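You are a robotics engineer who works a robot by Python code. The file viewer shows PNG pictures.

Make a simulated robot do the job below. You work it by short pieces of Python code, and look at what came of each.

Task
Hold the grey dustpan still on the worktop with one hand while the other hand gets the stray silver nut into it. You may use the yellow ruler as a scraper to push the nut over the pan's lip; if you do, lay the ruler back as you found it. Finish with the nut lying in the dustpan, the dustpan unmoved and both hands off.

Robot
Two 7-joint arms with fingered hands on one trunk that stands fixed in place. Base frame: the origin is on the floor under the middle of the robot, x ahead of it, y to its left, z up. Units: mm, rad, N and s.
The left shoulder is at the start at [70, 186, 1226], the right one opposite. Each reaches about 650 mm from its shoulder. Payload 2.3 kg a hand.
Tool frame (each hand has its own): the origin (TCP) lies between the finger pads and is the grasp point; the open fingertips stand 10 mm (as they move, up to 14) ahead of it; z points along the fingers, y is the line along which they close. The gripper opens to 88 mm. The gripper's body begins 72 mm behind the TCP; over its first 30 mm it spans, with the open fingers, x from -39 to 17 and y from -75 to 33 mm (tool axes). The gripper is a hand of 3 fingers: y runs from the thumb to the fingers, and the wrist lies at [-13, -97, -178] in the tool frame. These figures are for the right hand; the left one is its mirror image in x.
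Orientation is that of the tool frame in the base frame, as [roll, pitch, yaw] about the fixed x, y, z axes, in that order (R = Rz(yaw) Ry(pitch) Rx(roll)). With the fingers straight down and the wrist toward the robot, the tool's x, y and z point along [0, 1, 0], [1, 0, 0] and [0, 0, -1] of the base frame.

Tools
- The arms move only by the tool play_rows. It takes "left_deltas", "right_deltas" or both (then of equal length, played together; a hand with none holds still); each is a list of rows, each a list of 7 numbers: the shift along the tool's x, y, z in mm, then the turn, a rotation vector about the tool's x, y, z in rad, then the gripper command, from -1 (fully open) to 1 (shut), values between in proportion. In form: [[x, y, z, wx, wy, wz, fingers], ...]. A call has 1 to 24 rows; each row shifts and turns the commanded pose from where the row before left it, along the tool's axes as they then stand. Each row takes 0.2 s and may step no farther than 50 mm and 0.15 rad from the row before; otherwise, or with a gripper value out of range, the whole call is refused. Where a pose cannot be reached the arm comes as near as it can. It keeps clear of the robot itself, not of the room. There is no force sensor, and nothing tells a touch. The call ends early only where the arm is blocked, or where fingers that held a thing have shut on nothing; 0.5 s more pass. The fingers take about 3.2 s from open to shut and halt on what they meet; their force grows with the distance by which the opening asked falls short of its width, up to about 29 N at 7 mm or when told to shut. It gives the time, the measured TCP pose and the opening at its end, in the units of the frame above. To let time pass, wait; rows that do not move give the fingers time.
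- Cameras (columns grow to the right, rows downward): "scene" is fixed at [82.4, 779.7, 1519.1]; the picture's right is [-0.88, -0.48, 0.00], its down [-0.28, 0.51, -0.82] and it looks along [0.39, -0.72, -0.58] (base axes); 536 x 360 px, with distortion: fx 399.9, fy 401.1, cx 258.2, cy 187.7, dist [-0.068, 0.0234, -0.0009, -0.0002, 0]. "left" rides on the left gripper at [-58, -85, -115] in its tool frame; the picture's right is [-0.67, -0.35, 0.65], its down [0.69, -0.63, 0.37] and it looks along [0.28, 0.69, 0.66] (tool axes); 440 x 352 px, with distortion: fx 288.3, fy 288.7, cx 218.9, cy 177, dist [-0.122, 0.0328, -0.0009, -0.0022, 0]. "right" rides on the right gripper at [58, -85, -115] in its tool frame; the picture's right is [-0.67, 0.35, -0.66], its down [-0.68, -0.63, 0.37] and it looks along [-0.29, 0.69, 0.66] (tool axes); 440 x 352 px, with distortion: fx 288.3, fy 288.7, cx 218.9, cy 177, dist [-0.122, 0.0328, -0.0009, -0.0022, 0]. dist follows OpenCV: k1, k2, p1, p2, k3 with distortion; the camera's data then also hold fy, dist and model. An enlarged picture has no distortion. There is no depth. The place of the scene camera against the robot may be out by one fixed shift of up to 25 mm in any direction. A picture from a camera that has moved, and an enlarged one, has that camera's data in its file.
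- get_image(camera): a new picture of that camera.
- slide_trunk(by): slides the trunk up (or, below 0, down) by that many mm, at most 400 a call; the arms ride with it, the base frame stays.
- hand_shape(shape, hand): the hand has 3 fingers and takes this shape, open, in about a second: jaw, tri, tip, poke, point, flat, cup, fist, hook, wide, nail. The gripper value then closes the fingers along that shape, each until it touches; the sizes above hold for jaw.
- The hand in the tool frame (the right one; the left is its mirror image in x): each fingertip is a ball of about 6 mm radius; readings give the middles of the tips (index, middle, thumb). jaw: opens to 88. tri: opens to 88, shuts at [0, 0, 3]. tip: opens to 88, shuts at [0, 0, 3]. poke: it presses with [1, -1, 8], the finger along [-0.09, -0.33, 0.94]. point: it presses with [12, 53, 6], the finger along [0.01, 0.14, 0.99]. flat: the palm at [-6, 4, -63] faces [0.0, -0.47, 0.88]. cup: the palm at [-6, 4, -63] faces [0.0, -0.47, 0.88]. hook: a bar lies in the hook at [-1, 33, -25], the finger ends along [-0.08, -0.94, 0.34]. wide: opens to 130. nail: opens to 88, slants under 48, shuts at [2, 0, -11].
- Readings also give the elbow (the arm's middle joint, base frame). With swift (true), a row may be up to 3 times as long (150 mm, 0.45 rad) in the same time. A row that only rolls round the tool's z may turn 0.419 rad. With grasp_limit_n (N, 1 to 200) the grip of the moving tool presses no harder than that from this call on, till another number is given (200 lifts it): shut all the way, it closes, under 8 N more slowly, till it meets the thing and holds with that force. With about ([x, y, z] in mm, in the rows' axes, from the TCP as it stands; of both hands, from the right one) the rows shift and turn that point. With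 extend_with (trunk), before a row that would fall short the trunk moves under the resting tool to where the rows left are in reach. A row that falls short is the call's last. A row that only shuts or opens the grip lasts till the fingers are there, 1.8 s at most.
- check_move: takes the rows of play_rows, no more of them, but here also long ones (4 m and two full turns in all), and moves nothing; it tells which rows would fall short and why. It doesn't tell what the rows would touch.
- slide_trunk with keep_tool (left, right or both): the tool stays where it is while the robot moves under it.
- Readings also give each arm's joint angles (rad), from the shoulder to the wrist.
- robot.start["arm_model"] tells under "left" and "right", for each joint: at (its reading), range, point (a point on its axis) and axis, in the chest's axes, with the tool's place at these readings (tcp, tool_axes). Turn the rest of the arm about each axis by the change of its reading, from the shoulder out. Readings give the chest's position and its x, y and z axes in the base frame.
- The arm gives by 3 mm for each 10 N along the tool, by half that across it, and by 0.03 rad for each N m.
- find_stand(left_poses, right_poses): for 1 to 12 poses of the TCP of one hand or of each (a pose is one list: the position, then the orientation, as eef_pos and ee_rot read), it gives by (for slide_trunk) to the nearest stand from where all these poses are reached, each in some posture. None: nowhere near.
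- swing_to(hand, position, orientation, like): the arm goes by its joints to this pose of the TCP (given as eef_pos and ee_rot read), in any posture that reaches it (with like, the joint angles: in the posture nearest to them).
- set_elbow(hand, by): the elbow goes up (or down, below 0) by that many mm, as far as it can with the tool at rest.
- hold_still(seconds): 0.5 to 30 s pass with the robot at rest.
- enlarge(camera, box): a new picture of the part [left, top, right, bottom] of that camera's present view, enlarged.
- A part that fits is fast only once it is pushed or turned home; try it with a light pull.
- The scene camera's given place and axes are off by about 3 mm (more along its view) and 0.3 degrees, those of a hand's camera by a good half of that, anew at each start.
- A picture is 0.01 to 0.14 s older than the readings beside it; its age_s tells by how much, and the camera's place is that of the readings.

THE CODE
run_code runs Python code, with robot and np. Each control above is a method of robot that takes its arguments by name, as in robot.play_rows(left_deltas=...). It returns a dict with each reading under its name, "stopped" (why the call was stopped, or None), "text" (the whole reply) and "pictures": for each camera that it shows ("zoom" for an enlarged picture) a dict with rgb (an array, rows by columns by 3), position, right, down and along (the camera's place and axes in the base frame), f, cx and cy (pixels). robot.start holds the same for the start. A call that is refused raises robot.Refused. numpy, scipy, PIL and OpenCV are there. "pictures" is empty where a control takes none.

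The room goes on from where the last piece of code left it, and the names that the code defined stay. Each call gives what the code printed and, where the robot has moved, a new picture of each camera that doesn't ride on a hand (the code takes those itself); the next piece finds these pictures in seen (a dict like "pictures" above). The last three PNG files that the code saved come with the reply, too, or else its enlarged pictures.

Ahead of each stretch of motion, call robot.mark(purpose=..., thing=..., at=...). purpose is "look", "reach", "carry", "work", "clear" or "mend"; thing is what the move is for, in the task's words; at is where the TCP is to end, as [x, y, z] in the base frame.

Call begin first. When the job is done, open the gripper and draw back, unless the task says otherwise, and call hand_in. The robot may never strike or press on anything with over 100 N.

Request:
begin()

```text
The code runs in /workdir/runs/start0.
t: 0.0
left_eef_pos: [276.1, 362.9, 1194.7]
left_ee_rot: [-3.141, 0.001, 1.573]
left_gripper_width: 87.6
left_shape: jaw
left_fingertips: [[-5.5, 49.1, 1.8], [8.9, 49.8, 3.5], [-0.3, -49.5, 1.1]]
left_joint angles: [2.712, -0.176, -1.415, 2.094, -1.972, 1.286, 1.319]
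left_elbow: [169.8, 167.8, 1436.7]
right_eef_pos: [326.3, 36.4, 1179.3]
right_ee_rot: [-3.14, 0.0, 1.573]
right_gripper_width: 87.5
right_shape: jaw
right_fingertips: [[5.3, 49.4, 1.2], [-8.8, 50.4, 2.7], [-0.1, -50.1, 1.4]]
right_joint angles: [2.662, 0.052, 1.227, 1.92, 1.913, 1.145, -1.428]
right_elbow: [182.0, -176.2, 1426.7]
trunk travel left (down, up): [-784.0, 56.0]
chest position: [4.7, 2.5, 1226.7]
chest axes: [[1.0, 0.0004, -0.0032], [-0.0004, 1.0, -0.0019], [0.0032, 0.0019, 1.0]]
at 0 s; pictures: scene
```

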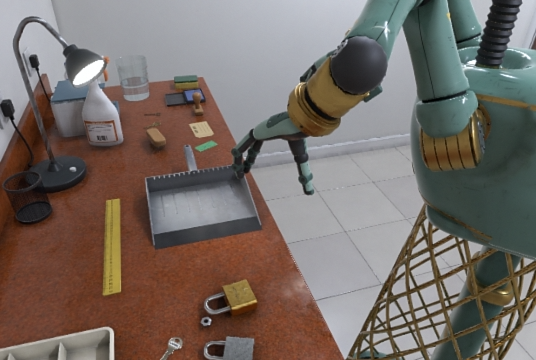

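```python
from PIL import Image
import json
print(robot.start.keys())
print(robot.start['arm_model'])
def save(p,name,s=1):
    im=Image.fromarray(p['rgb'])
    if s!=1: im=im.resize((int(im.width*s),int(im.height*s)),Image.LANCZOS)
    im.save(name)
S=robot.get_image(camera='scene'); L=robot.get_image(camera='left'); R=robot.get_image(camera='right')
print(S['text']); print({k:v for k,v in L['pictures']['left'].items() if k!='rgb'})
save(S['pictures']['scene'],'s.png',2.5);save(L['pictures']['left'],'l.png',2.5);save(R['pictures']['right'],'r.png',2.5)
```

```text
dict_keys(['stopped', 'text', 't', 'left_eef_pos', 'left_ee_rot', 'left_gripper_width', 'left_shape', 'left_fingertips', 'left_joint angles', 'left_elbow', 'right_eef_pos', 'right_ee_rot', 'right_gripper_width', 'right_shape', 'right_fingertips', 'right_joint angles', 'right_elbow', 'trunk travel left (down, up)', 'chest position', 'chest axes', 'pictures', 'arm_model'])
{'left': {'at': [2.71137, -0.17575, -1.41581, 2.09422, -1.97292, 1.28631, 1.31877], 'range': [[-1.15192, 2.96706], [-0.40143, 2.56563], [-2.56563, 2.56563], [0.03491, 2.51327], [-2.86234, 2.86234], [-2.00713, 2.00713], [-3.00197, 3.00197]], 'point': [[66.1, 129.9, 0.2], [66.1, 183.6, 0.3], [94.1, 171.5, 61.8], [164.3, 165.7, 207.4], [173.5, 236.2, 201.7], [170.6, 369.9, 149.2], [203.9, 370.0, 105.5]], 'axis': [[0.0, -1.0, -0.0019], [-0.9102, -0.0008, 0.4141], [-0.4077, 0.1765, -0.8959], [-0.8881, 0.1512, 0.434], [0.0202, -0.9306, 0.3654], [-0.7701, -0.2476, -0.5879], [-0.6063, -0.0024, 0.7952]], 'slides': [False, False, False, False, False, False, False], 'tcp': [268.5, 357.7, -28.1], 'tool_axes': [[0.0, 1.0, 0.003], [1.0, 0.0, 0.0057], [0.0057, 0.003, -1.0]]}, 'right': {'at': [2.66128, 0.05288, 1.22714, 1.91969, 1.91236, 1.14459, -1.42698],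 'range': [[-1.15192, 2.96706], [-0.40143, 2.56563], [-2.56563, 2.56563], [0.03491, 2.51327], [-2.86234, 2.86234], [-2.00713, 2.00713], [-3.00197, 3.00197]], 'point': [[66.1, -134.5, -0.3], [66.1, -188.2, -0.4], [97.6, -192.0, 60.5], [178.4, -179.0, 200.0], [200.8, -111.8, 190.9], [221.7, 17.8, 132.7], [255.0, 17.9, 88.9]], 'axis': [[0.0, -1.0, -0.0019], [0.8883, 0.0009, -0.4592], [0.4586, -0.0544, 0.887], [-0.8282, 0.3356, 0.4488], [0.1459, 0.9024, -0.4055], [-0.7872, -0.1423, -0.6], [0.6059, 0.0026, -0.7956]], 'slides': [False, False, False, False, False, False, False], 'tcp': [319.5, 31.0, -44.6], 'tool_axes': [[-0.0008, 1.0, 0.0027], [1.0, 0.0008, 0.0051], [0.0051, 0.0027, -1.0]]}}
taken
{'position': array([ 191. ,  306.1, 1310.3]), 'right': array([-0.3479, -0.6711, -0.6547]), 'down': array([-0.6299,  0.6845, -0.3669]), 'along': array([ 0.6944,  0.2848, -0.6608]), 'f': 288.3, 'cx': 218.9, 'cy': 177.0, 'fy': 288.7, 'dist': array([-0.122 ,  0.0328, -0.0009, -0.0022,  0.    ]), 'model': 'radial', 'age_s': 0.026}
at 0 s; pictures: s.png, l.png, r.png
```

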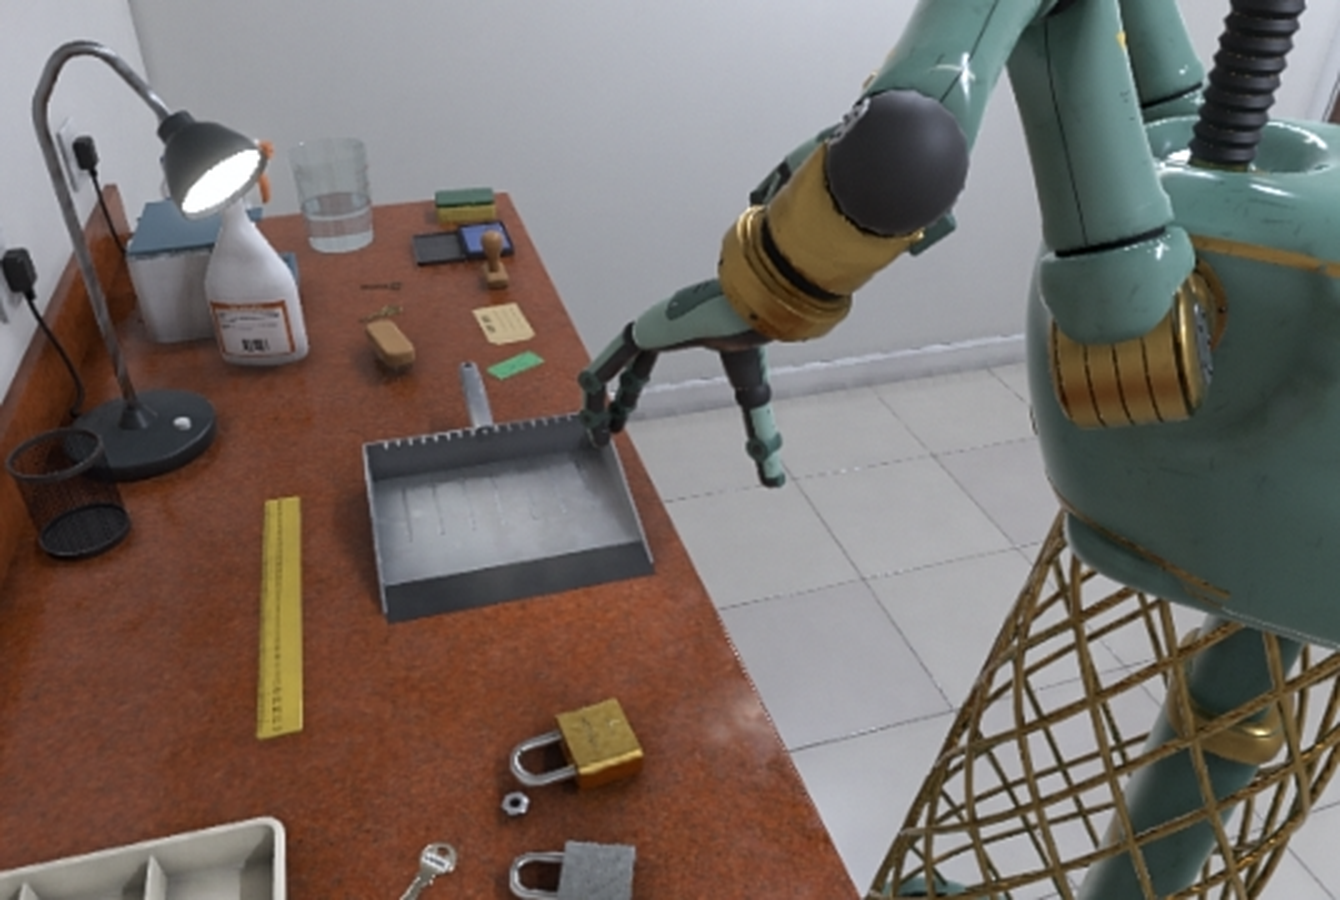

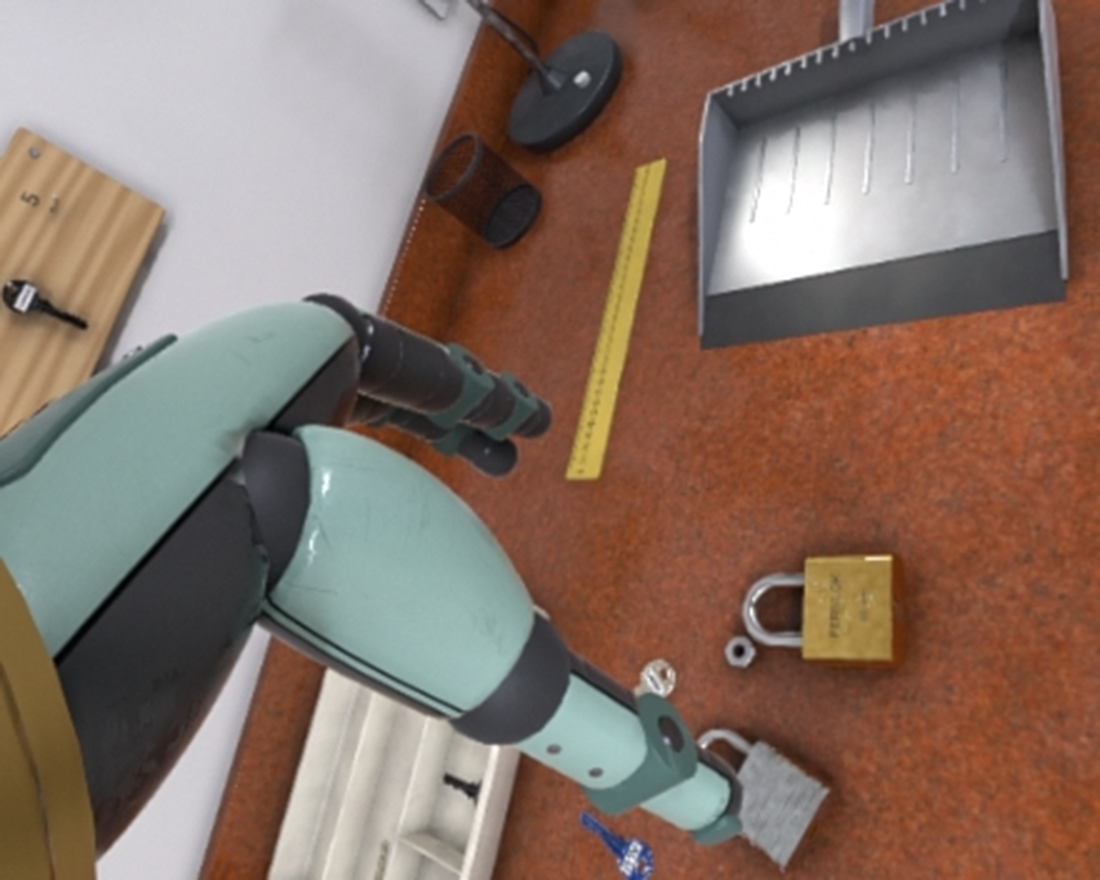

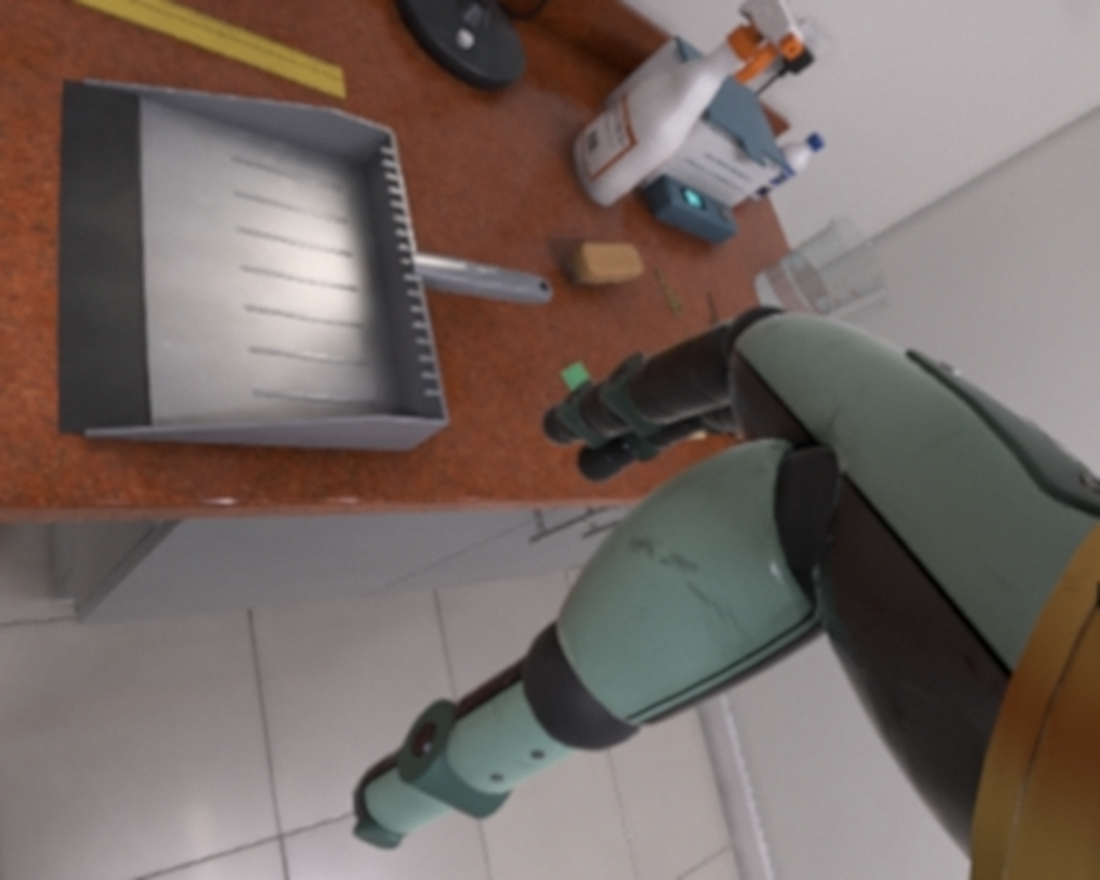

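```python
import cv2
from scipy.spatial.transform import Rotation as Rot
S0=S['pictures']['scene'];L0=L['pictures']['left'];R0=R['pictures']['right']
def ray(p,u,v):
    fy=p.get('fy',p['f'])
    K=np.array([[p['f'],0,p['cx']],[0,fy,p['cy']],[0,0,1.]])
    d=p.get('dist',None)
    if d is None: x,y=(u-p['cx'])/p['f'],(v-p['cy'])/fy
    else:
        x,y=cv2.undistortPointsIter(np.array([[[u,v]]],float),K,np.array(d,float),None,None,(3,100,1e-9))[0,0]
    r=x*np.array(p['right'])+y*np.array(p['down'])+np.array(p['along'])
    return np.array(p['position'],float),r/np.linalg.norm(r)
def proj(p,P):
    P=np.array(P,float)-p['position']
    c=np.array([P@p['right'],P@p['down'],P@p['along']])
    fy=p.get('fy',p['f']);K=np.array([[p['f'],0,p['cx']],[0,fy,p['cy']],[0,0,1.]])
    d=p.get('dist',None); d=np.zeros(5) if d is None else np.array(d,float)
    return cv2.projectPoints(c[None],np.zeros(3),np.zeros(3),K,d)[0][0,0]
def onz(p,u,v,z):
    o,r=ray(p,u,v);return o+r*(z-o[2])/r[2]
def tri(*rays):
    A=np.zeros((3,3));b=np.zeros(3)
    for o,r in rays:
        M=np.eye(3)-np.outer(r,r);A+=M;b+=M@o
    P=np.linalg.solve(A,b)
    return P.round(1),[round(float(np.linalg.norm(np.cross(P-o,r))),1) for o,r in rays]
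zs=robot.enlarge(camera='scene',box=[180,270,270,360])['pictures']['zoom']
zl=robot.enlarge(camera='left',box=[270,210,370,310])['pictures']['zoom']
for z in (zs,zl): print(z['rgb'].shape,{k:v for k,v in z.items() if k!='rgb'})
save(zs,'zs.png');save(zl,'zl.png')
```

```text
(357, 536, 3) {'position': array([  82.4,  779.7, 1519.1]), 'right': array([-0.878 , -0.4786,  0.    ]), 'down': array([-0.2766,  0.5074, -0.8161]), 'along': array([ 0.3906, -0.7166, -0.5779]), 'f': 1550.4, 'cx': 398.6, 'cy': -319.1, 'age_s': 0.026}
(351, 440, 3) {'position': array([ 191. ,  306.1, 1310.3]), 'right': array([-0.3479, -0.6711, -0.6547]), 'down': array([-0.6299,  0.6845, -0.3669]), 'along': array([ 0.6944,  0.2848, -0.6608]), 'f': 932.8, 'cx': -124.2, 'cy': -107.4, 'age_s': 0.026}
at 0 s; pictures: zs.png, zl.png
```

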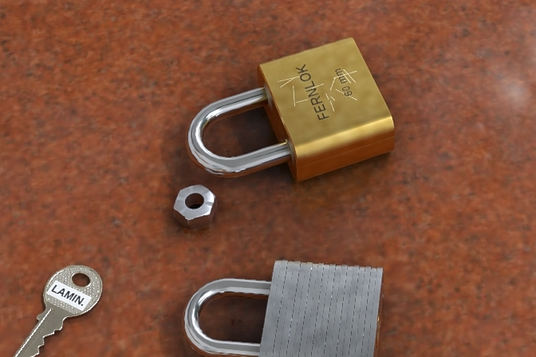

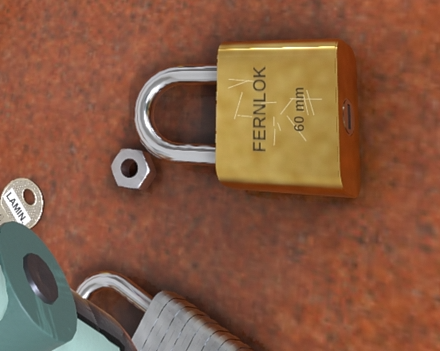

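```python
print('nut',tri(ray(zs,194.5,201.5),ray(zl,129,168.5)))
print('key hole',tri(ray(zs,81,279),ray(zl,29,197)))
print('pan lip L',tri(ray(S0,388/2.5-.3,622/2.5-.3),ray(L0,701/2.5-.3,348/2.5-.3),ray(R0,64/2.5-.3,81/2.5-.3)),tri(ray(L0,701/2.5-.3,348/2.5-.3),ray(R0,64/2.5-.3,81/2.5-.3)))
print('pan lip R',tri(ray(S0,654/2.5-.3,573/2.5-.3),ray(L0,1063/2.5-.3,299/2.5-.3),ray(R0,59/2.5-.3,431/2.5-.3)),tri(ray(L0,1063/2.5-.3,299/2.5-.3),ray(R0,59/2.5-.3,431/2.5-.3)))
zs2=robot.enlarge(camera='scene',box=[177,300,237,340])['pictures']['zoom']
zl2=robot.enlarge(camera='left',box=[270,238,325,282])['pictures']['zoom']
zr=robot.enlarge(camera='right',box=[135,70,245,158])['pictures']['zoom']
save(zs2,'zs.png',2);save(zl2,'zl.png',2);save(zr,'zr.png',2)
```

```text
nut (array([371.4, 435.8, 910.9]), [5.5, 5.5])
key hole (array([395.1, 489.5, 904.1]), [6.0, 6.0])
pan lip L (array([576.4, 333. , 903.3]), [8.8, 3.5, 5.4]) (array([572.9, 333.1, 900.7]), [1.0, 1.0])
pan lip R (array([403.9, 164.7, 907. ]), [6.3, 3.7, 2.8]) (array([402.6, 164.5, 902.4]), [0.3, 0.3])
at 0 s; pictures: zs.png, zl.png, zr.png
```

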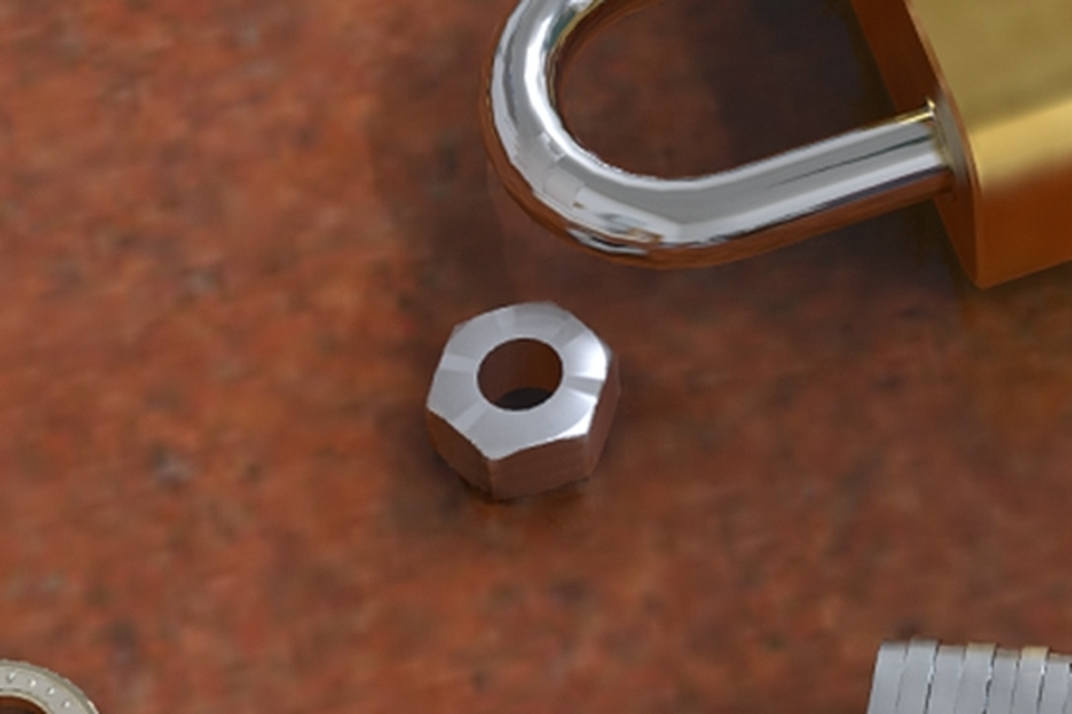

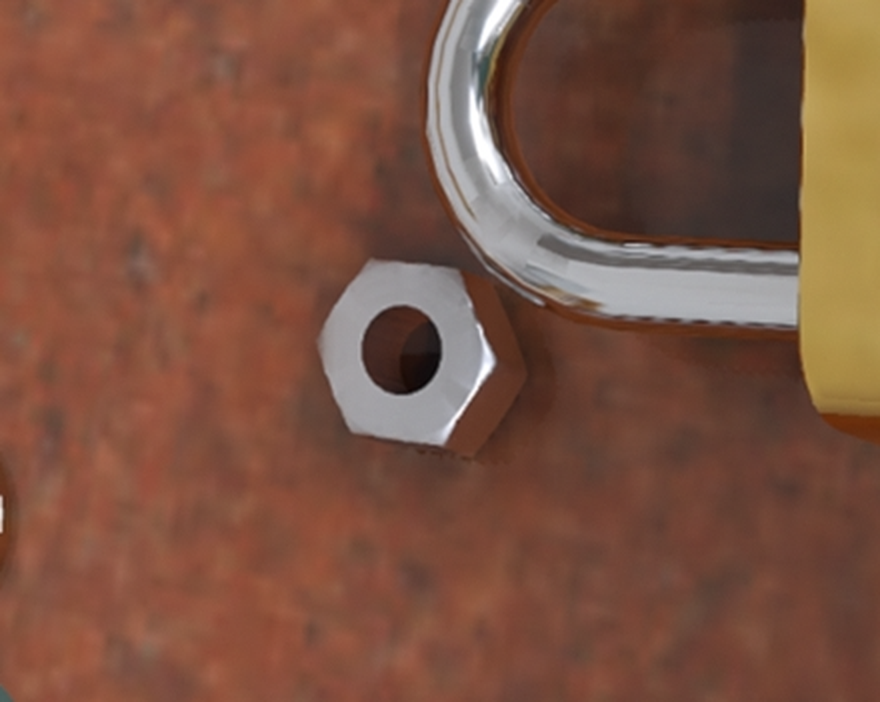

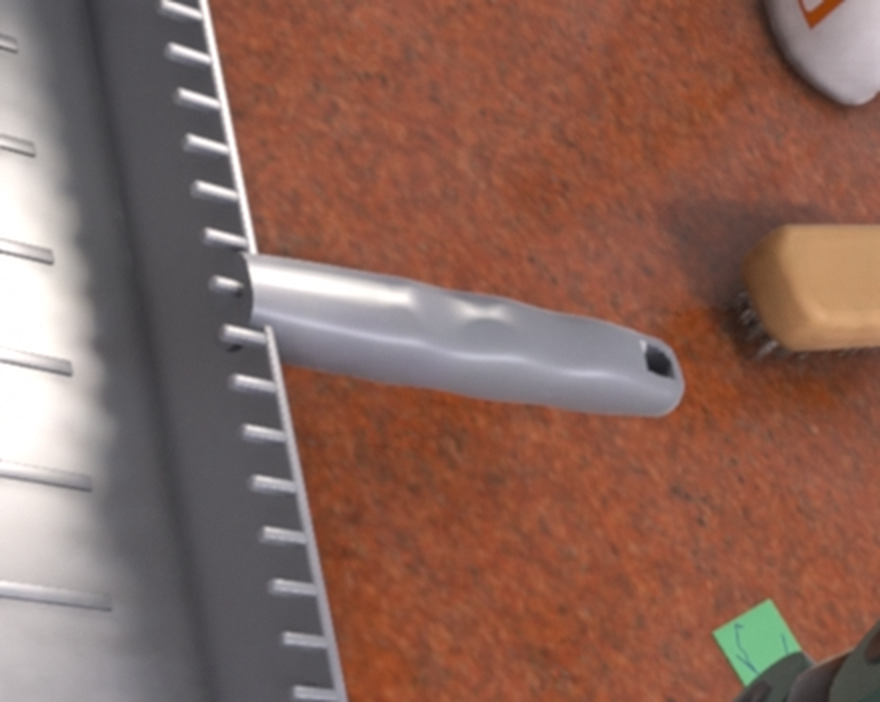

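```python
ps=robot.enlarge(camera='scene',box=[125,135,285,255])['pictures']['zoom']
pl=robot.enlarge(camera='left',box=[245,0,440,156])['pictures']['zoom']
pr=robot.enlarge(camera='right',box=[10,10,230,186])['pictures']['zoom']
save(ps,'zs.png',2.5);save(pl,'zl.png',2.5);save(pr,'zr.png',2.5)
```

```text
at 0 s; pictures: zs.png, zl.png, zr.png
```

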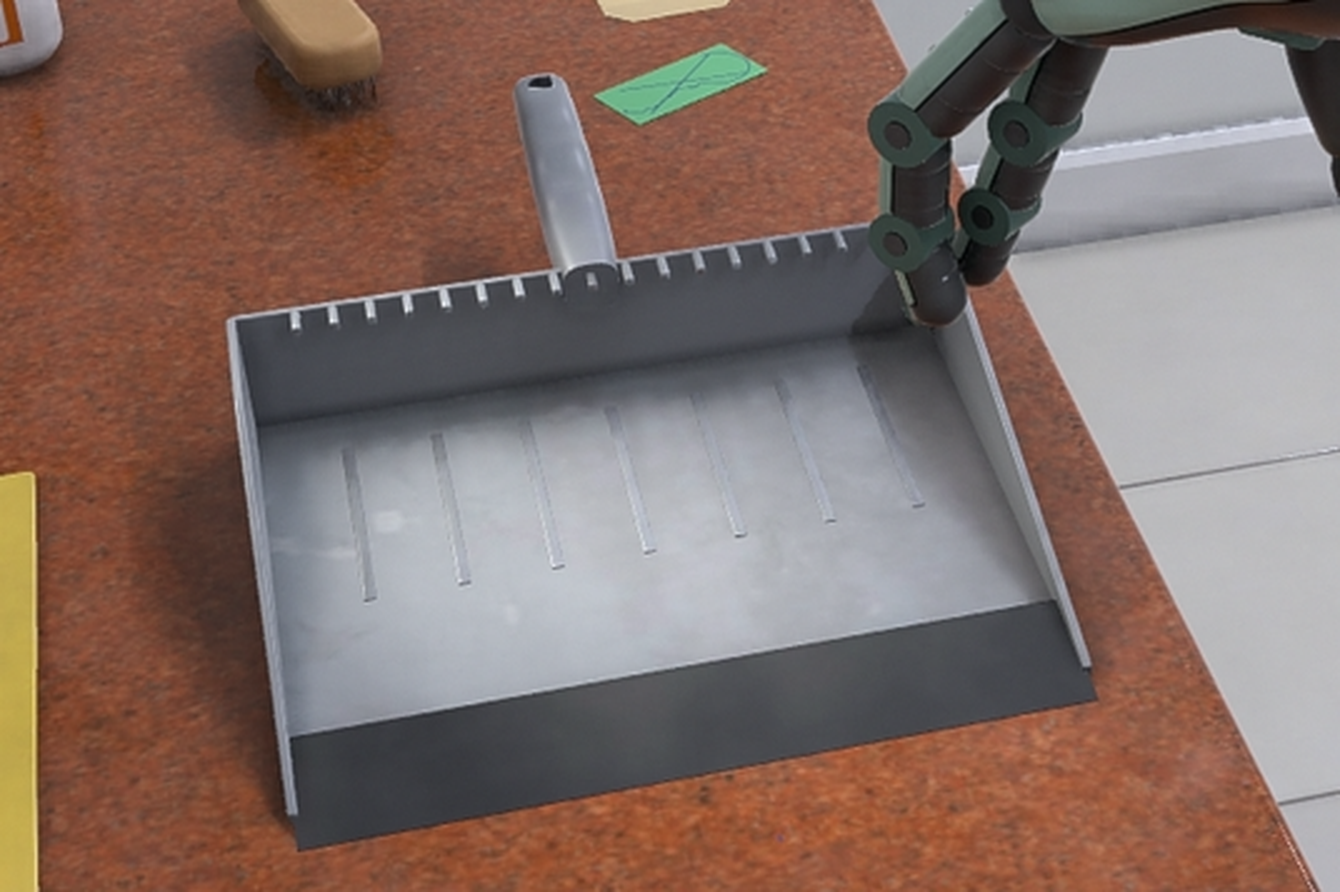

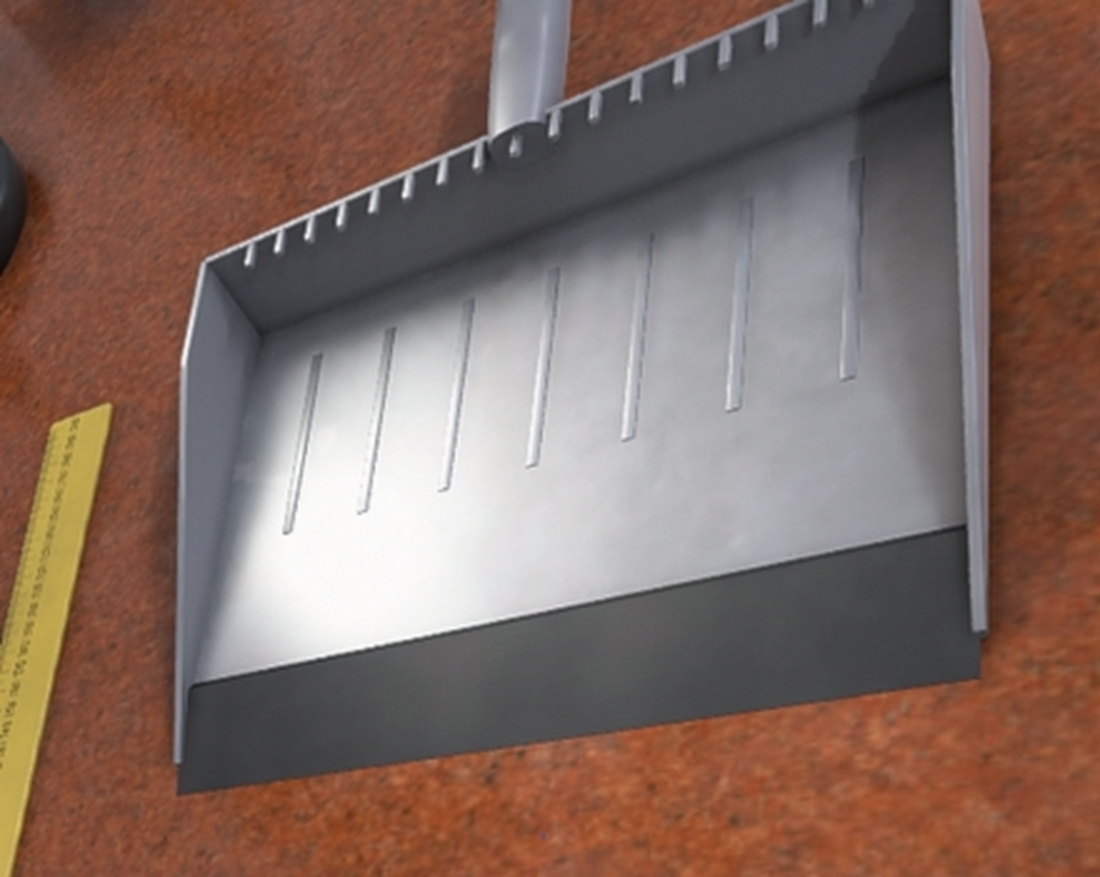

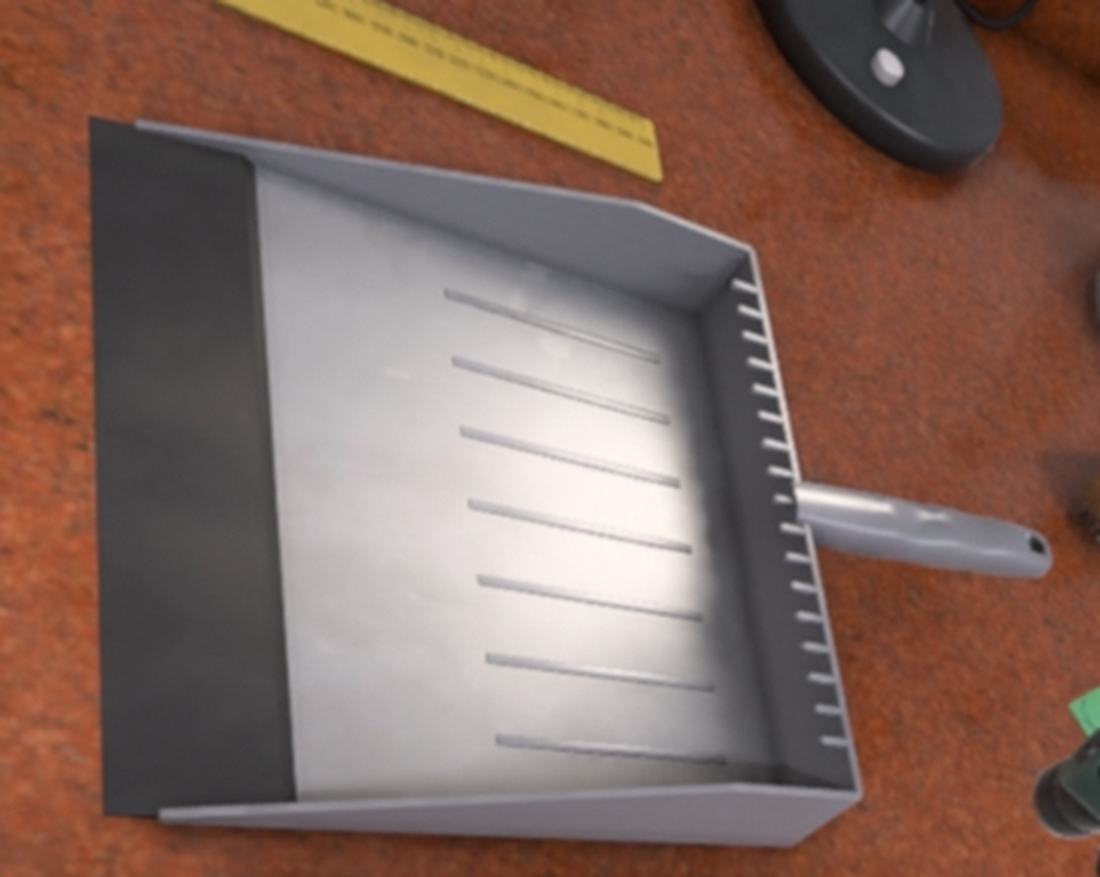

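```python
def rs(p,uv,s): return ray(p,(uv[0]+.5)/s-.5,(uv[1]+.5)/s-.5)
F={'lipL':[(299,851),(177,795),(90,117)],
'lipR':[(1097,700),(979,677),(104,814)],
'backtopL':[(230,319),(203,262),(751,248)],
'rib1f':[(370,600),(288,532),(446,293)],
'rib1b':[(348,449),(318,354),(659,358)],
'rib4f':[(649,552),(532,466),(470,503)],
'rib4b':[(612,408),(555,268),(690,549)],
'rib7f':[(919,505),(848,378),(497,740)],
'rib7b':[(863,366),(857,158),(725,761)],
'ruler':[(34,473),(110,404),(661,179)],
'toothmid':[(592,284),(515,153),(777,498)],
'tooth1':[(296,328),(248,263),(734,284)],
'sideR':[(1086,665),(980,631),(161,815)]}
for k,v in F.items():
    print(k,tri(rs(pl,v[1],2.5),rs(pr,v[2],2.5)))
from scipy.optimize import least_squares
def res(x):
    out=[]
    for k,v in F.items():
        P,_=tri(rs(pl,v[1],2.5),rs(pr,v[2],2.5))
        o,r=rs(ps,v[0],2.5);out+=list(np.cross(P-o-x,r))
    for a,b in [(rs(zs2,(519,373),2),rs(zl2,(401,349),2)),(ray(zs,81,279),ray(zl,29,197))]:
        n=np.cross(a[1],b[1]);n/=np.linalg.norm(n);out.append(2*(a[0]+x-b[0])@n)
    return np.r_[out,0.05*x]
sol=least_squares(res,np.zeros(3));print(sol.x,np.abs(sol.fun).max(),sol.fun.round(1))
SH=sol.x
def sh(r): return (r[0]+SH,r[1])
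print('nut top',tri(sh(rs(zs2,(519,373),2)),rs(zl2,(401,349),2)))
print('key',tri(sh(ray(zs,81,279)),ray(zl,29,197)))
print('hole',tri(sh(rs(ps,(540,81),2.5)),rs(zr,(657,358),2)))
print('handle root top',tri(sh(rs(ps,(590,262),2.5)),rs(pl,(522,122),2.5),rs(zr,(247,272),2)))
for k,v in F.items():
    print(k,tri(sh(rs(ps,v[0],2.5)),rs(pl,v[1],2.5),rs(pr,v[2],2.5)))
```

```text
lipL (array([574. , 335.1, 898.7]), [0.2, 0.2])
lipR (array([402. , 164. , 900.7]), [0.6, 0.6])
backtopL (array([723.5, 183.8, 949.2]), [0.4, 0.4])
rib1f (array([625.3, 237.8, 905.1]), [0.2, 0.2])
rib1b (array([683.8, 178.4, 906.7]), [0.1, 0.1])
rib4f (array([561.8, 174.6, 904.9]), [0.1, 0.1])
rib4b (array([619.2, 115.3, 907.4]), [0.2, 0.2])
rib7f (array([497.8, 111. , 905.6]), [0.1, 0.1])
rib7b (array([555.5,  52.1, 907.6]), [0.4, 0.4])
ruler (array([771.3, 239.5, 903.4]), [0.3, 0.3])
toothmid (array([630.3, 105.8, 948. ]), [0.1, 0.1])
tooth1 (array([700.1, 176.3, 948.8]), [0.8, 0.8])
sideR (array([410.4, 154.8, 903.2]), [0.5, 0.5])
[-7.72120234 -0.01410532 -9.04341393] 2.075240061523529 [-0.7 -0.4 -0.3  0.7  1.6 -1.3 -0.6 -0.5 -0.1  0.6 -0.1  0.6  0.7  0.1
  0.6  0.3  0.3 -0.1  1.1  0.9 -0.1  0.4  1.2 -1.1  0.8  0.9 -0.5 -0.6
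 -0.4 -0.3 -0.6 -0.1 -0.4 -0.3 -0.8  0.6 -0.1  0.9 -1.   0.5  2.1 -0.4
 -0.  -0.5]
nut top (array([368.4, 436.4, 905.1]), [0.1, 0.1])
key (array([391.4, 490.5, 899.2]), [0.5, 0.5])
hole (array([714.5,  19.7, 963.4]), [0.4, 0.4])
handle root top (array([631.4, 101.6, 955.1]), [1.2, 2.2, 1.2])
lipL (array([573.6, 334.8, 899.4]), [0.3, 0.2, 0.4])
lipR (array([401.5, 163.9, 900.1]), [1.4, 0.2, 1.3])
backtopL (array([723.3, 183.8, 949.7]), [0.5, 0.3, 0.7])
rib1f (array([626.1, 237.9, 904.3]), [0.1, 0.3, 0.2])
rib1b (array([684.6, 178.4, 905.8]), [0.2, 0.3, 0.1])
rib4f (array([561.8, 174.6, 904.7]), [0.3, 0.1, 0.3])
rib4b (array([619.5, 115.2, 906.4]), [0.8, 0.7, 0.2])
rib7f (array([497.1, 111. , 905.6]), [1.0, 0.4, 0.6])
rib7b (array([555.4,  52. , 907. ]), [0.8, 0.8, 0.1])
ruler (array([770.8, 239.4, 904. ]), [0.4, 0.2, 0.5])
toothmid (array([629.6, 105.9, 948.7]), [0.2, 0.3, 0.1])
tooth1 (array([700.8, 176.2, 948.7]), [0.6, 0.5, 1.2])
sideR (array([409.7, 154.8, 903.5]), [0.8, 0.2, 1.0])
at 0 s; pictures: none, as the robot has not moved
```

```python
def projN(p,P,shift=0):
    P=P-(np.array(p['position'])+shift)
    c=np.stack([P@p['right'],P@p['down'],P@p['along']],-1)
    x=c[...,0]/c[...,2];y=c[...,1]/c[...,2]
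    d=p.get('dist',None)
    if d is not None:
        r2=x*x+y*y;k=1+d[0]*r2+d[1]*r2*r2
        x,y=x*k+2*d[2]*x*y+d[3]*(r2+2*x*x),y*k+d[2]*(r2+2*y*y)+2*d[3]*x*y
    return (x*p['f']+p['cx']).astype(np.float32),(y*p.get('fy',p['f'])+p['cy']).astype(np.float32)
def top(p,c,half,z,name,shift=0,N=900,step=10,pts=()):
    s=2*half/N
    rr,cc=np.mgrid[0:N,0:N]
    P=np.stack([c[0]+half-rr*s,c[1]+half-cc*s,np.full(rr.shape,z,float)],-1)
    u,v=projN(p,P,shift)
    im=cv2.remap(p['rgb'],u,v,cv2.INTER_CUBIC).copy()
    ov=im.copy()
    for X in np.arange(np.ceil((c[0]-half)/step)*step,c[0]+half,step):
        r=int(round((c[0]+half-X)/s));cv2.line(ov,(0,r),(N,r),(0,255,255),1);cv2.putText(im,str(int(X)),(2,r-2),0,.45,(255,255,0),1);cv2.putText(ov,str(int(X)),(2,r-2),0,.45,(255,255,0),1)
    for Y in np.arange(np.ceil((c[1]-half)/step)*step,c[1]+half,step):
        r=int(round((c[1]+half-Y)/s));cv2.line(ov,(r,0),(r,N),(0,255,255),1);cv2.putText(im,str(int(Y)),(r+2,12),0,.45,(255,255,0),1);cv2.putText(ov,str(int(Y)),(r+2,12),0,.45,(255,255,0),1)
    im=cv2.addWeighted(im,.7,ov,.3,0)
    for q in pts:
        cv2.circle(im,(int((c[1]+half-q[1])/s),int((c[0]+half-q[0])/s)),int((q[2] if len(q)>2 else 1)/s),(0,255,0),1)
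    Image.fromarray(im).save(name)
top(zl,(360,436),70,905,'a.png');top(zs,(360,436),70,905,'b.png',SH);top(R0,(560,130),220,903,'c.png',step=50)
```

```text
at 0 s; pictures: a.png, b.png, c.png
```

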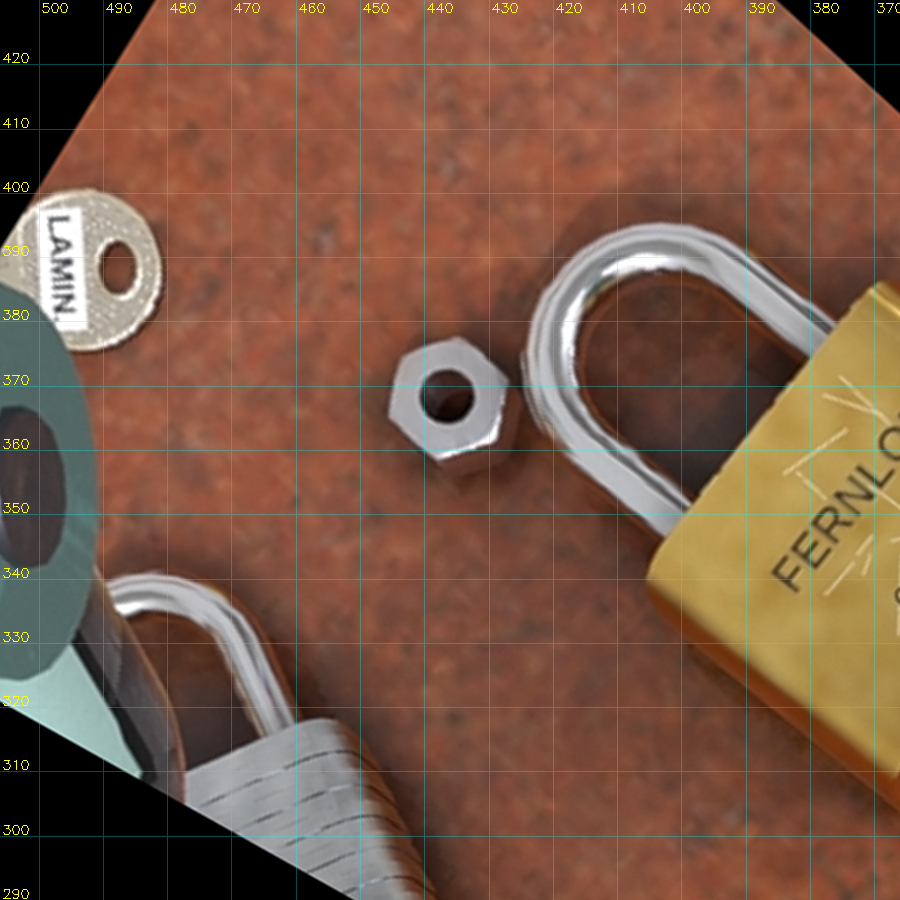

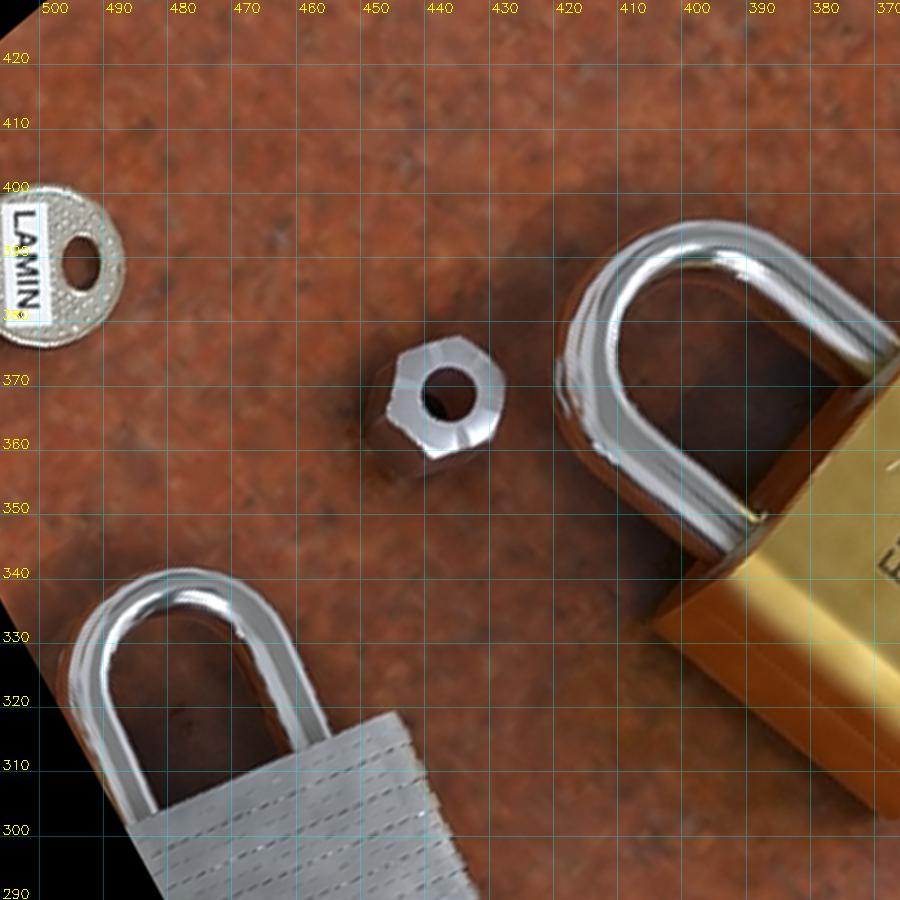

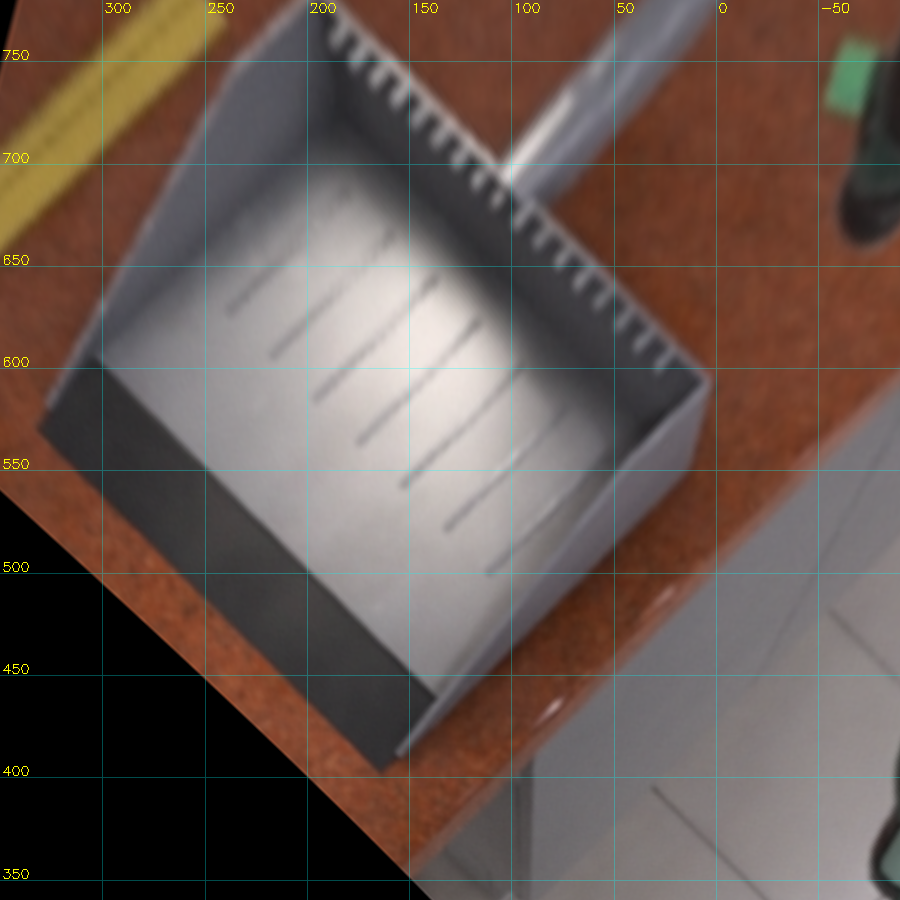

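```python
print('kneeL',tri(rs(pl,(184,365),2.5),rs(pr,(640,205),2.5)))
for nm,uv in [('kneeR',(735,787)),('backR',(858,795))]:
    o,r=rs(pr,uv,2.5);print(nm,o+r*(949.5-o[2])/r[2])
def Rdown(ang,tilt=0):
    y=np.array([np.cos(ang),np.sin(ang),0]);z=np.array([0,0,-1.]);x=np.cross(y,z)
    return np.stack([x,y,z],1)@Rot.from_rotvec([-tilt,0,0]).as_matrix()
def pose(P,Rm): return [float(a) for a in list(P)+list(Rot.from_matrix(Rm).as_euler('xyz'))]
d=np.deg2rad
Lp=[pose([368,436,905],Rdown(d(19))),pose([562,196,908],Rdown(d(0)))]
for nm,P,Rm in [('handle',[660,73,947],Rdown(d(45))),('handle tilt',[660,73,947],Rdown(d(45),d(45))),('wall',[517,48,935],Rdown(d(45))),('wall2',[503,62,928],Rdown(d(45))),('wall tilt',[517,48,935],Rdown(d(45),d(12)))]:
    try: print(nm,robot.find_stand(left_poses=Lp,right_poses=[pose(P,Rm)])['text'])
    except Exception as e: print(nm,e)
wr=robot.enlarge(camera='right',box=[100,130,190,202])['pictures']['zoom']
wl=robot.enlarge(camera='left',box=[365,0,440,60])['pictures']['zoom']
ws=robot.enlarge(camera='scene',box=[210,155,285,205])['pictures']['zoom']
save(wr,'a.png',2);save(wl,'b.png',2);save(ws,'c.png',2)
```

```text
kneeL (array([692.1, 218.6, 945.8]), [0.2, 0.2])
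kneeR [516.40853953  48.58845692 949.5       ]
backR [551.44555552  14.13982868 949.5       ]
handle by: None
handle tilt by: None
wall by: -100.0
wall2 by: -100.0
wall tilt by: -100.0
at 0 s; pictures: scene, a.png, b.png, c.png
```

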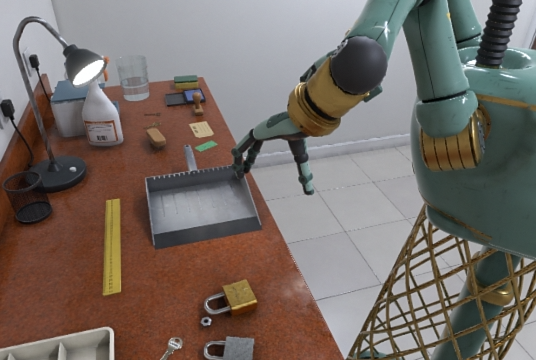

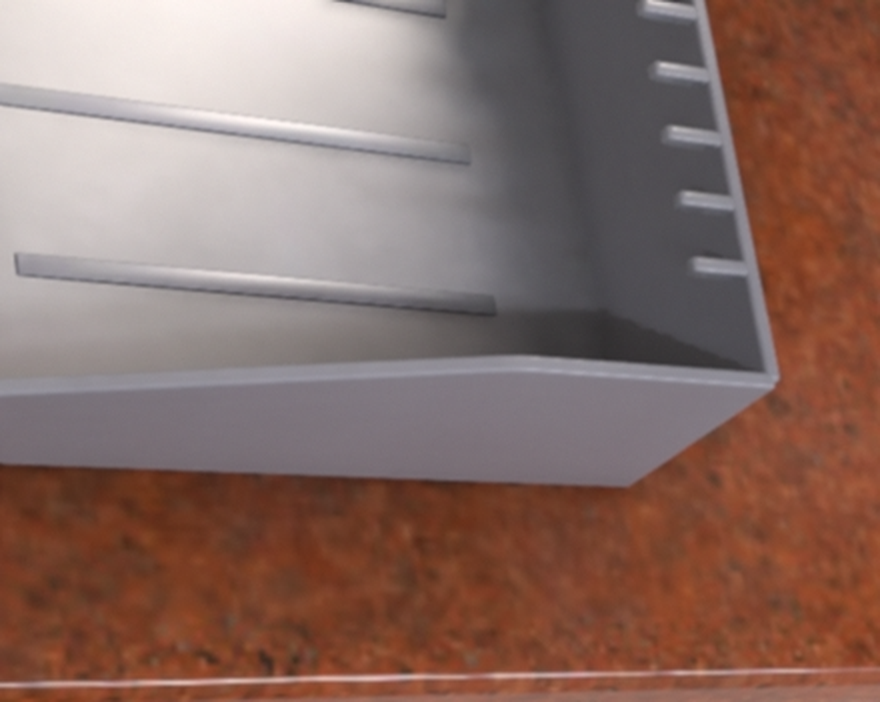

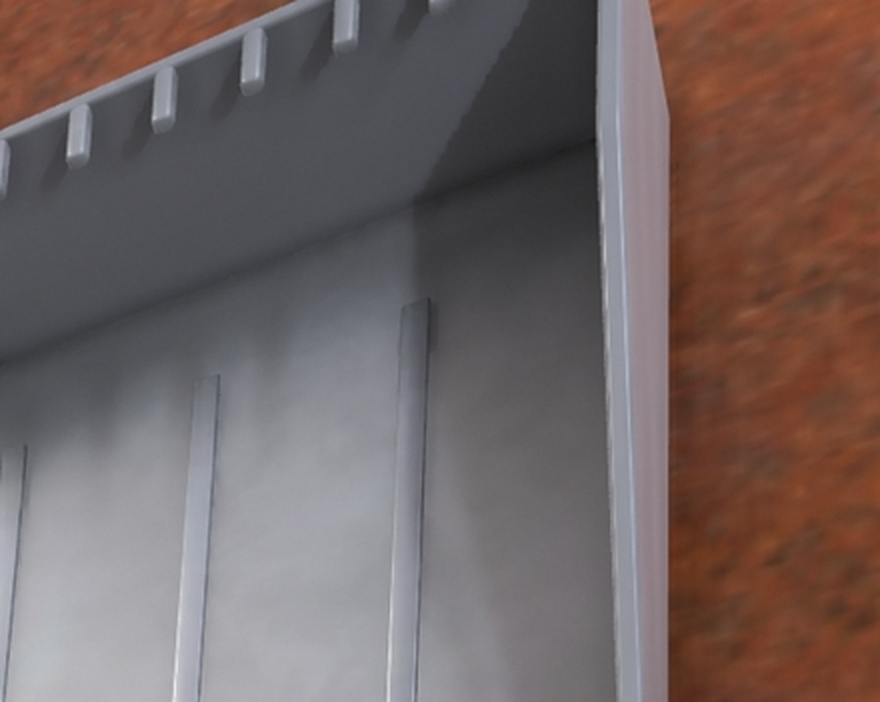

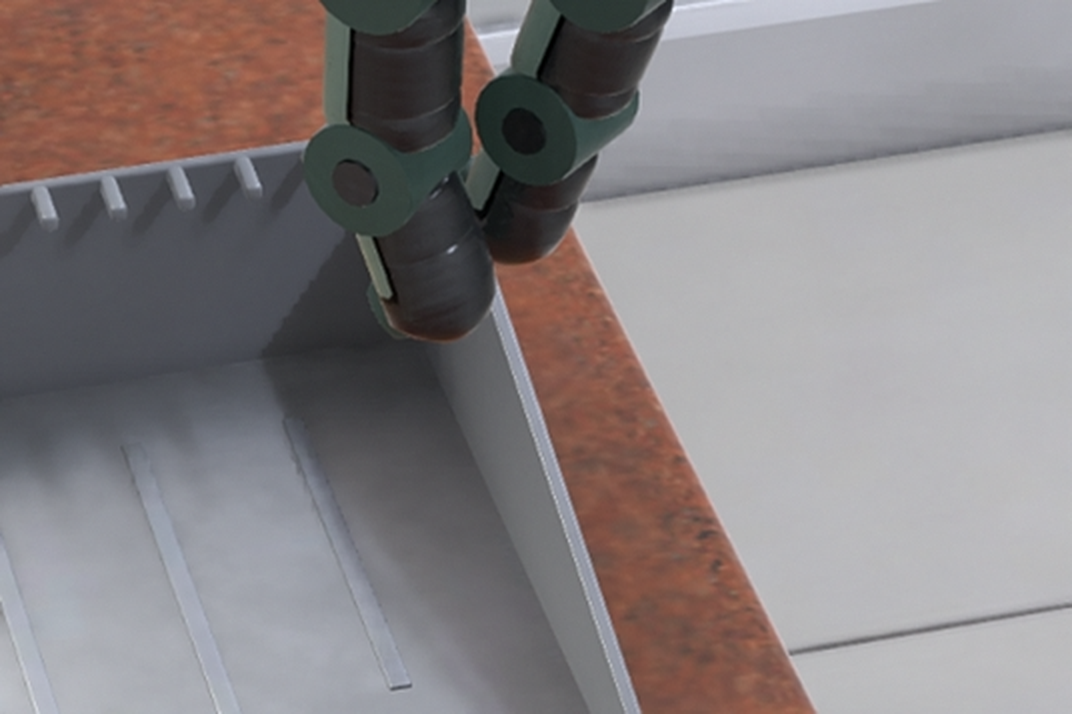

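```python
print('kneeR',tri(rs(wr,(518,361),2),rs(wl,(609,105),2)))
from scipy.spatial.transform import Slerp
st=robot.start
def cur(h,s=None):
    s=s or st
    return np.array(s[h+'_eef_pos'],float),Rot.from_euler('xyz',s[h+'_ee_rot']).as_matrix()
def rows_from(P0,R0_,poses,grips):
    out=[];P,Rm=P0,R0_
    for (Pn,Rn),g in zip(poses,grips):
        Pn=np.array(Pn,float)
        out.append([float(a) for a in list(Rm.T@(Pn-P))+list(Rot.from_matrix(Rm.T@Rn).as_rotvec())+[g]])
        P,Rm=Pn,Rn
    return out
for dz in (100,130):
    up=np.array([0,0,dz])
    for tl in (0,10):
        Rr=Rdown(d(45),d(tl))
        r=rows_from(*cur('right'),[(np.array([515,51,985])+up,Rr),(np.array([515,51,932])+up,Rr)],[-1,-1])
        print(dz,tl,'R',robot.check_move(right_deltas=r)['text'])
    l=rows_from(*cur('left'),[(np.array([368,436,960])+up,Rdown(d(19))),(np.array([368,436,897])+up,Rdown(d(19))),(np.array([368,436,960])+up,Rdown(d(19))),(np.array([562,196,950])+up,Rdown(d(5))),(np.array([562,196,902])+up,Rdown(d(5)))],[-1]*5)
    print(dz,'L',robot.check_move(left_deltas=l)['text'])
print(Rdown(d(45),d(10)))
```

```text
kneeR (array([515. ,  48.5, 953.2]), [0.4, 0.4])
100 0 R right hand would fall short: row 2 (row 2: joint 7 at its end (1 is at the shoulder); short by 42.0 mm and 0.017 rad; another posture of the arm reaches the last pose; with extend_with the robot looks for a place from which the rows are in reach)
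right fingertips at the last pose, as now bent (base frame): [[546.0, 87.0, 1031.0], [556.0, 77.0, 1030.0], [479.0, 13.0, 1031.0]]
100 10 R every row is in reach
right fingertips at the last pose, as now bent (base frame): [[545.0, 86.0, 1039.0], [556.0, 77.0, 1038.0], [480.0, 14.0, 1023.0]]
100 L left hand would fall short: row 4 (row 4: the arm would meet the other arm; short by 42.0 mm and 0.035 rad; another posture of the arm reaches the last pose; with extend_with the robot looks for a place from which the rows are in reach)
left fingertips at the last pose, as now bent (base frame): [[610.0, 193.0, 1001.0], [609.0, 207.0, 1000.0], [511.0, 189.0, 1002.0]]
130 0 R right hand would fall short: row 1, 2 (row 1: joint 7 at its end (1 is at the shoulder); short by 5.0 mm and 0.017 rad; another posture of the arm reaches the last pose; with extend_with the robot looks for a place from which the rows are in reach)
right fingertips at the last pose, as now bent (base frame): [[546.0, 87.0, 1061.0], [556.0, 77.0, 1060.0], [479.0, 13.0, 1061.0]]
130 10 R every row is in reach
right fingertips at the last pose, as now bent (base frame): [[545.0, 86.0, 1069.0], [556.0, 77.0, 1068.0], [480.0, 14.0, 1053.0]]
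130 L left hand would fall short: row 4 (row 4: the arm would meet the other arm; short by 54.0 mm and 0.035 rad; another posture of the arm reaches the last pose; with extend_with the robot looks for a place from which the rows are in reach)
left fingertips at the last pose, as now bent (base frame): [[610.0, 193.0, 1031.0], [609.0, 207.0, 1030.0], [511.0, 189.0, 1032.0]]
[[-0.70710678  0.69636424  0.1227878 ]
 [ 0.70710678  0.69636424  0.1227878 ]
 [ 0.          0.17364818 -0.98480775]]
at 0 s; pictures: scene
```

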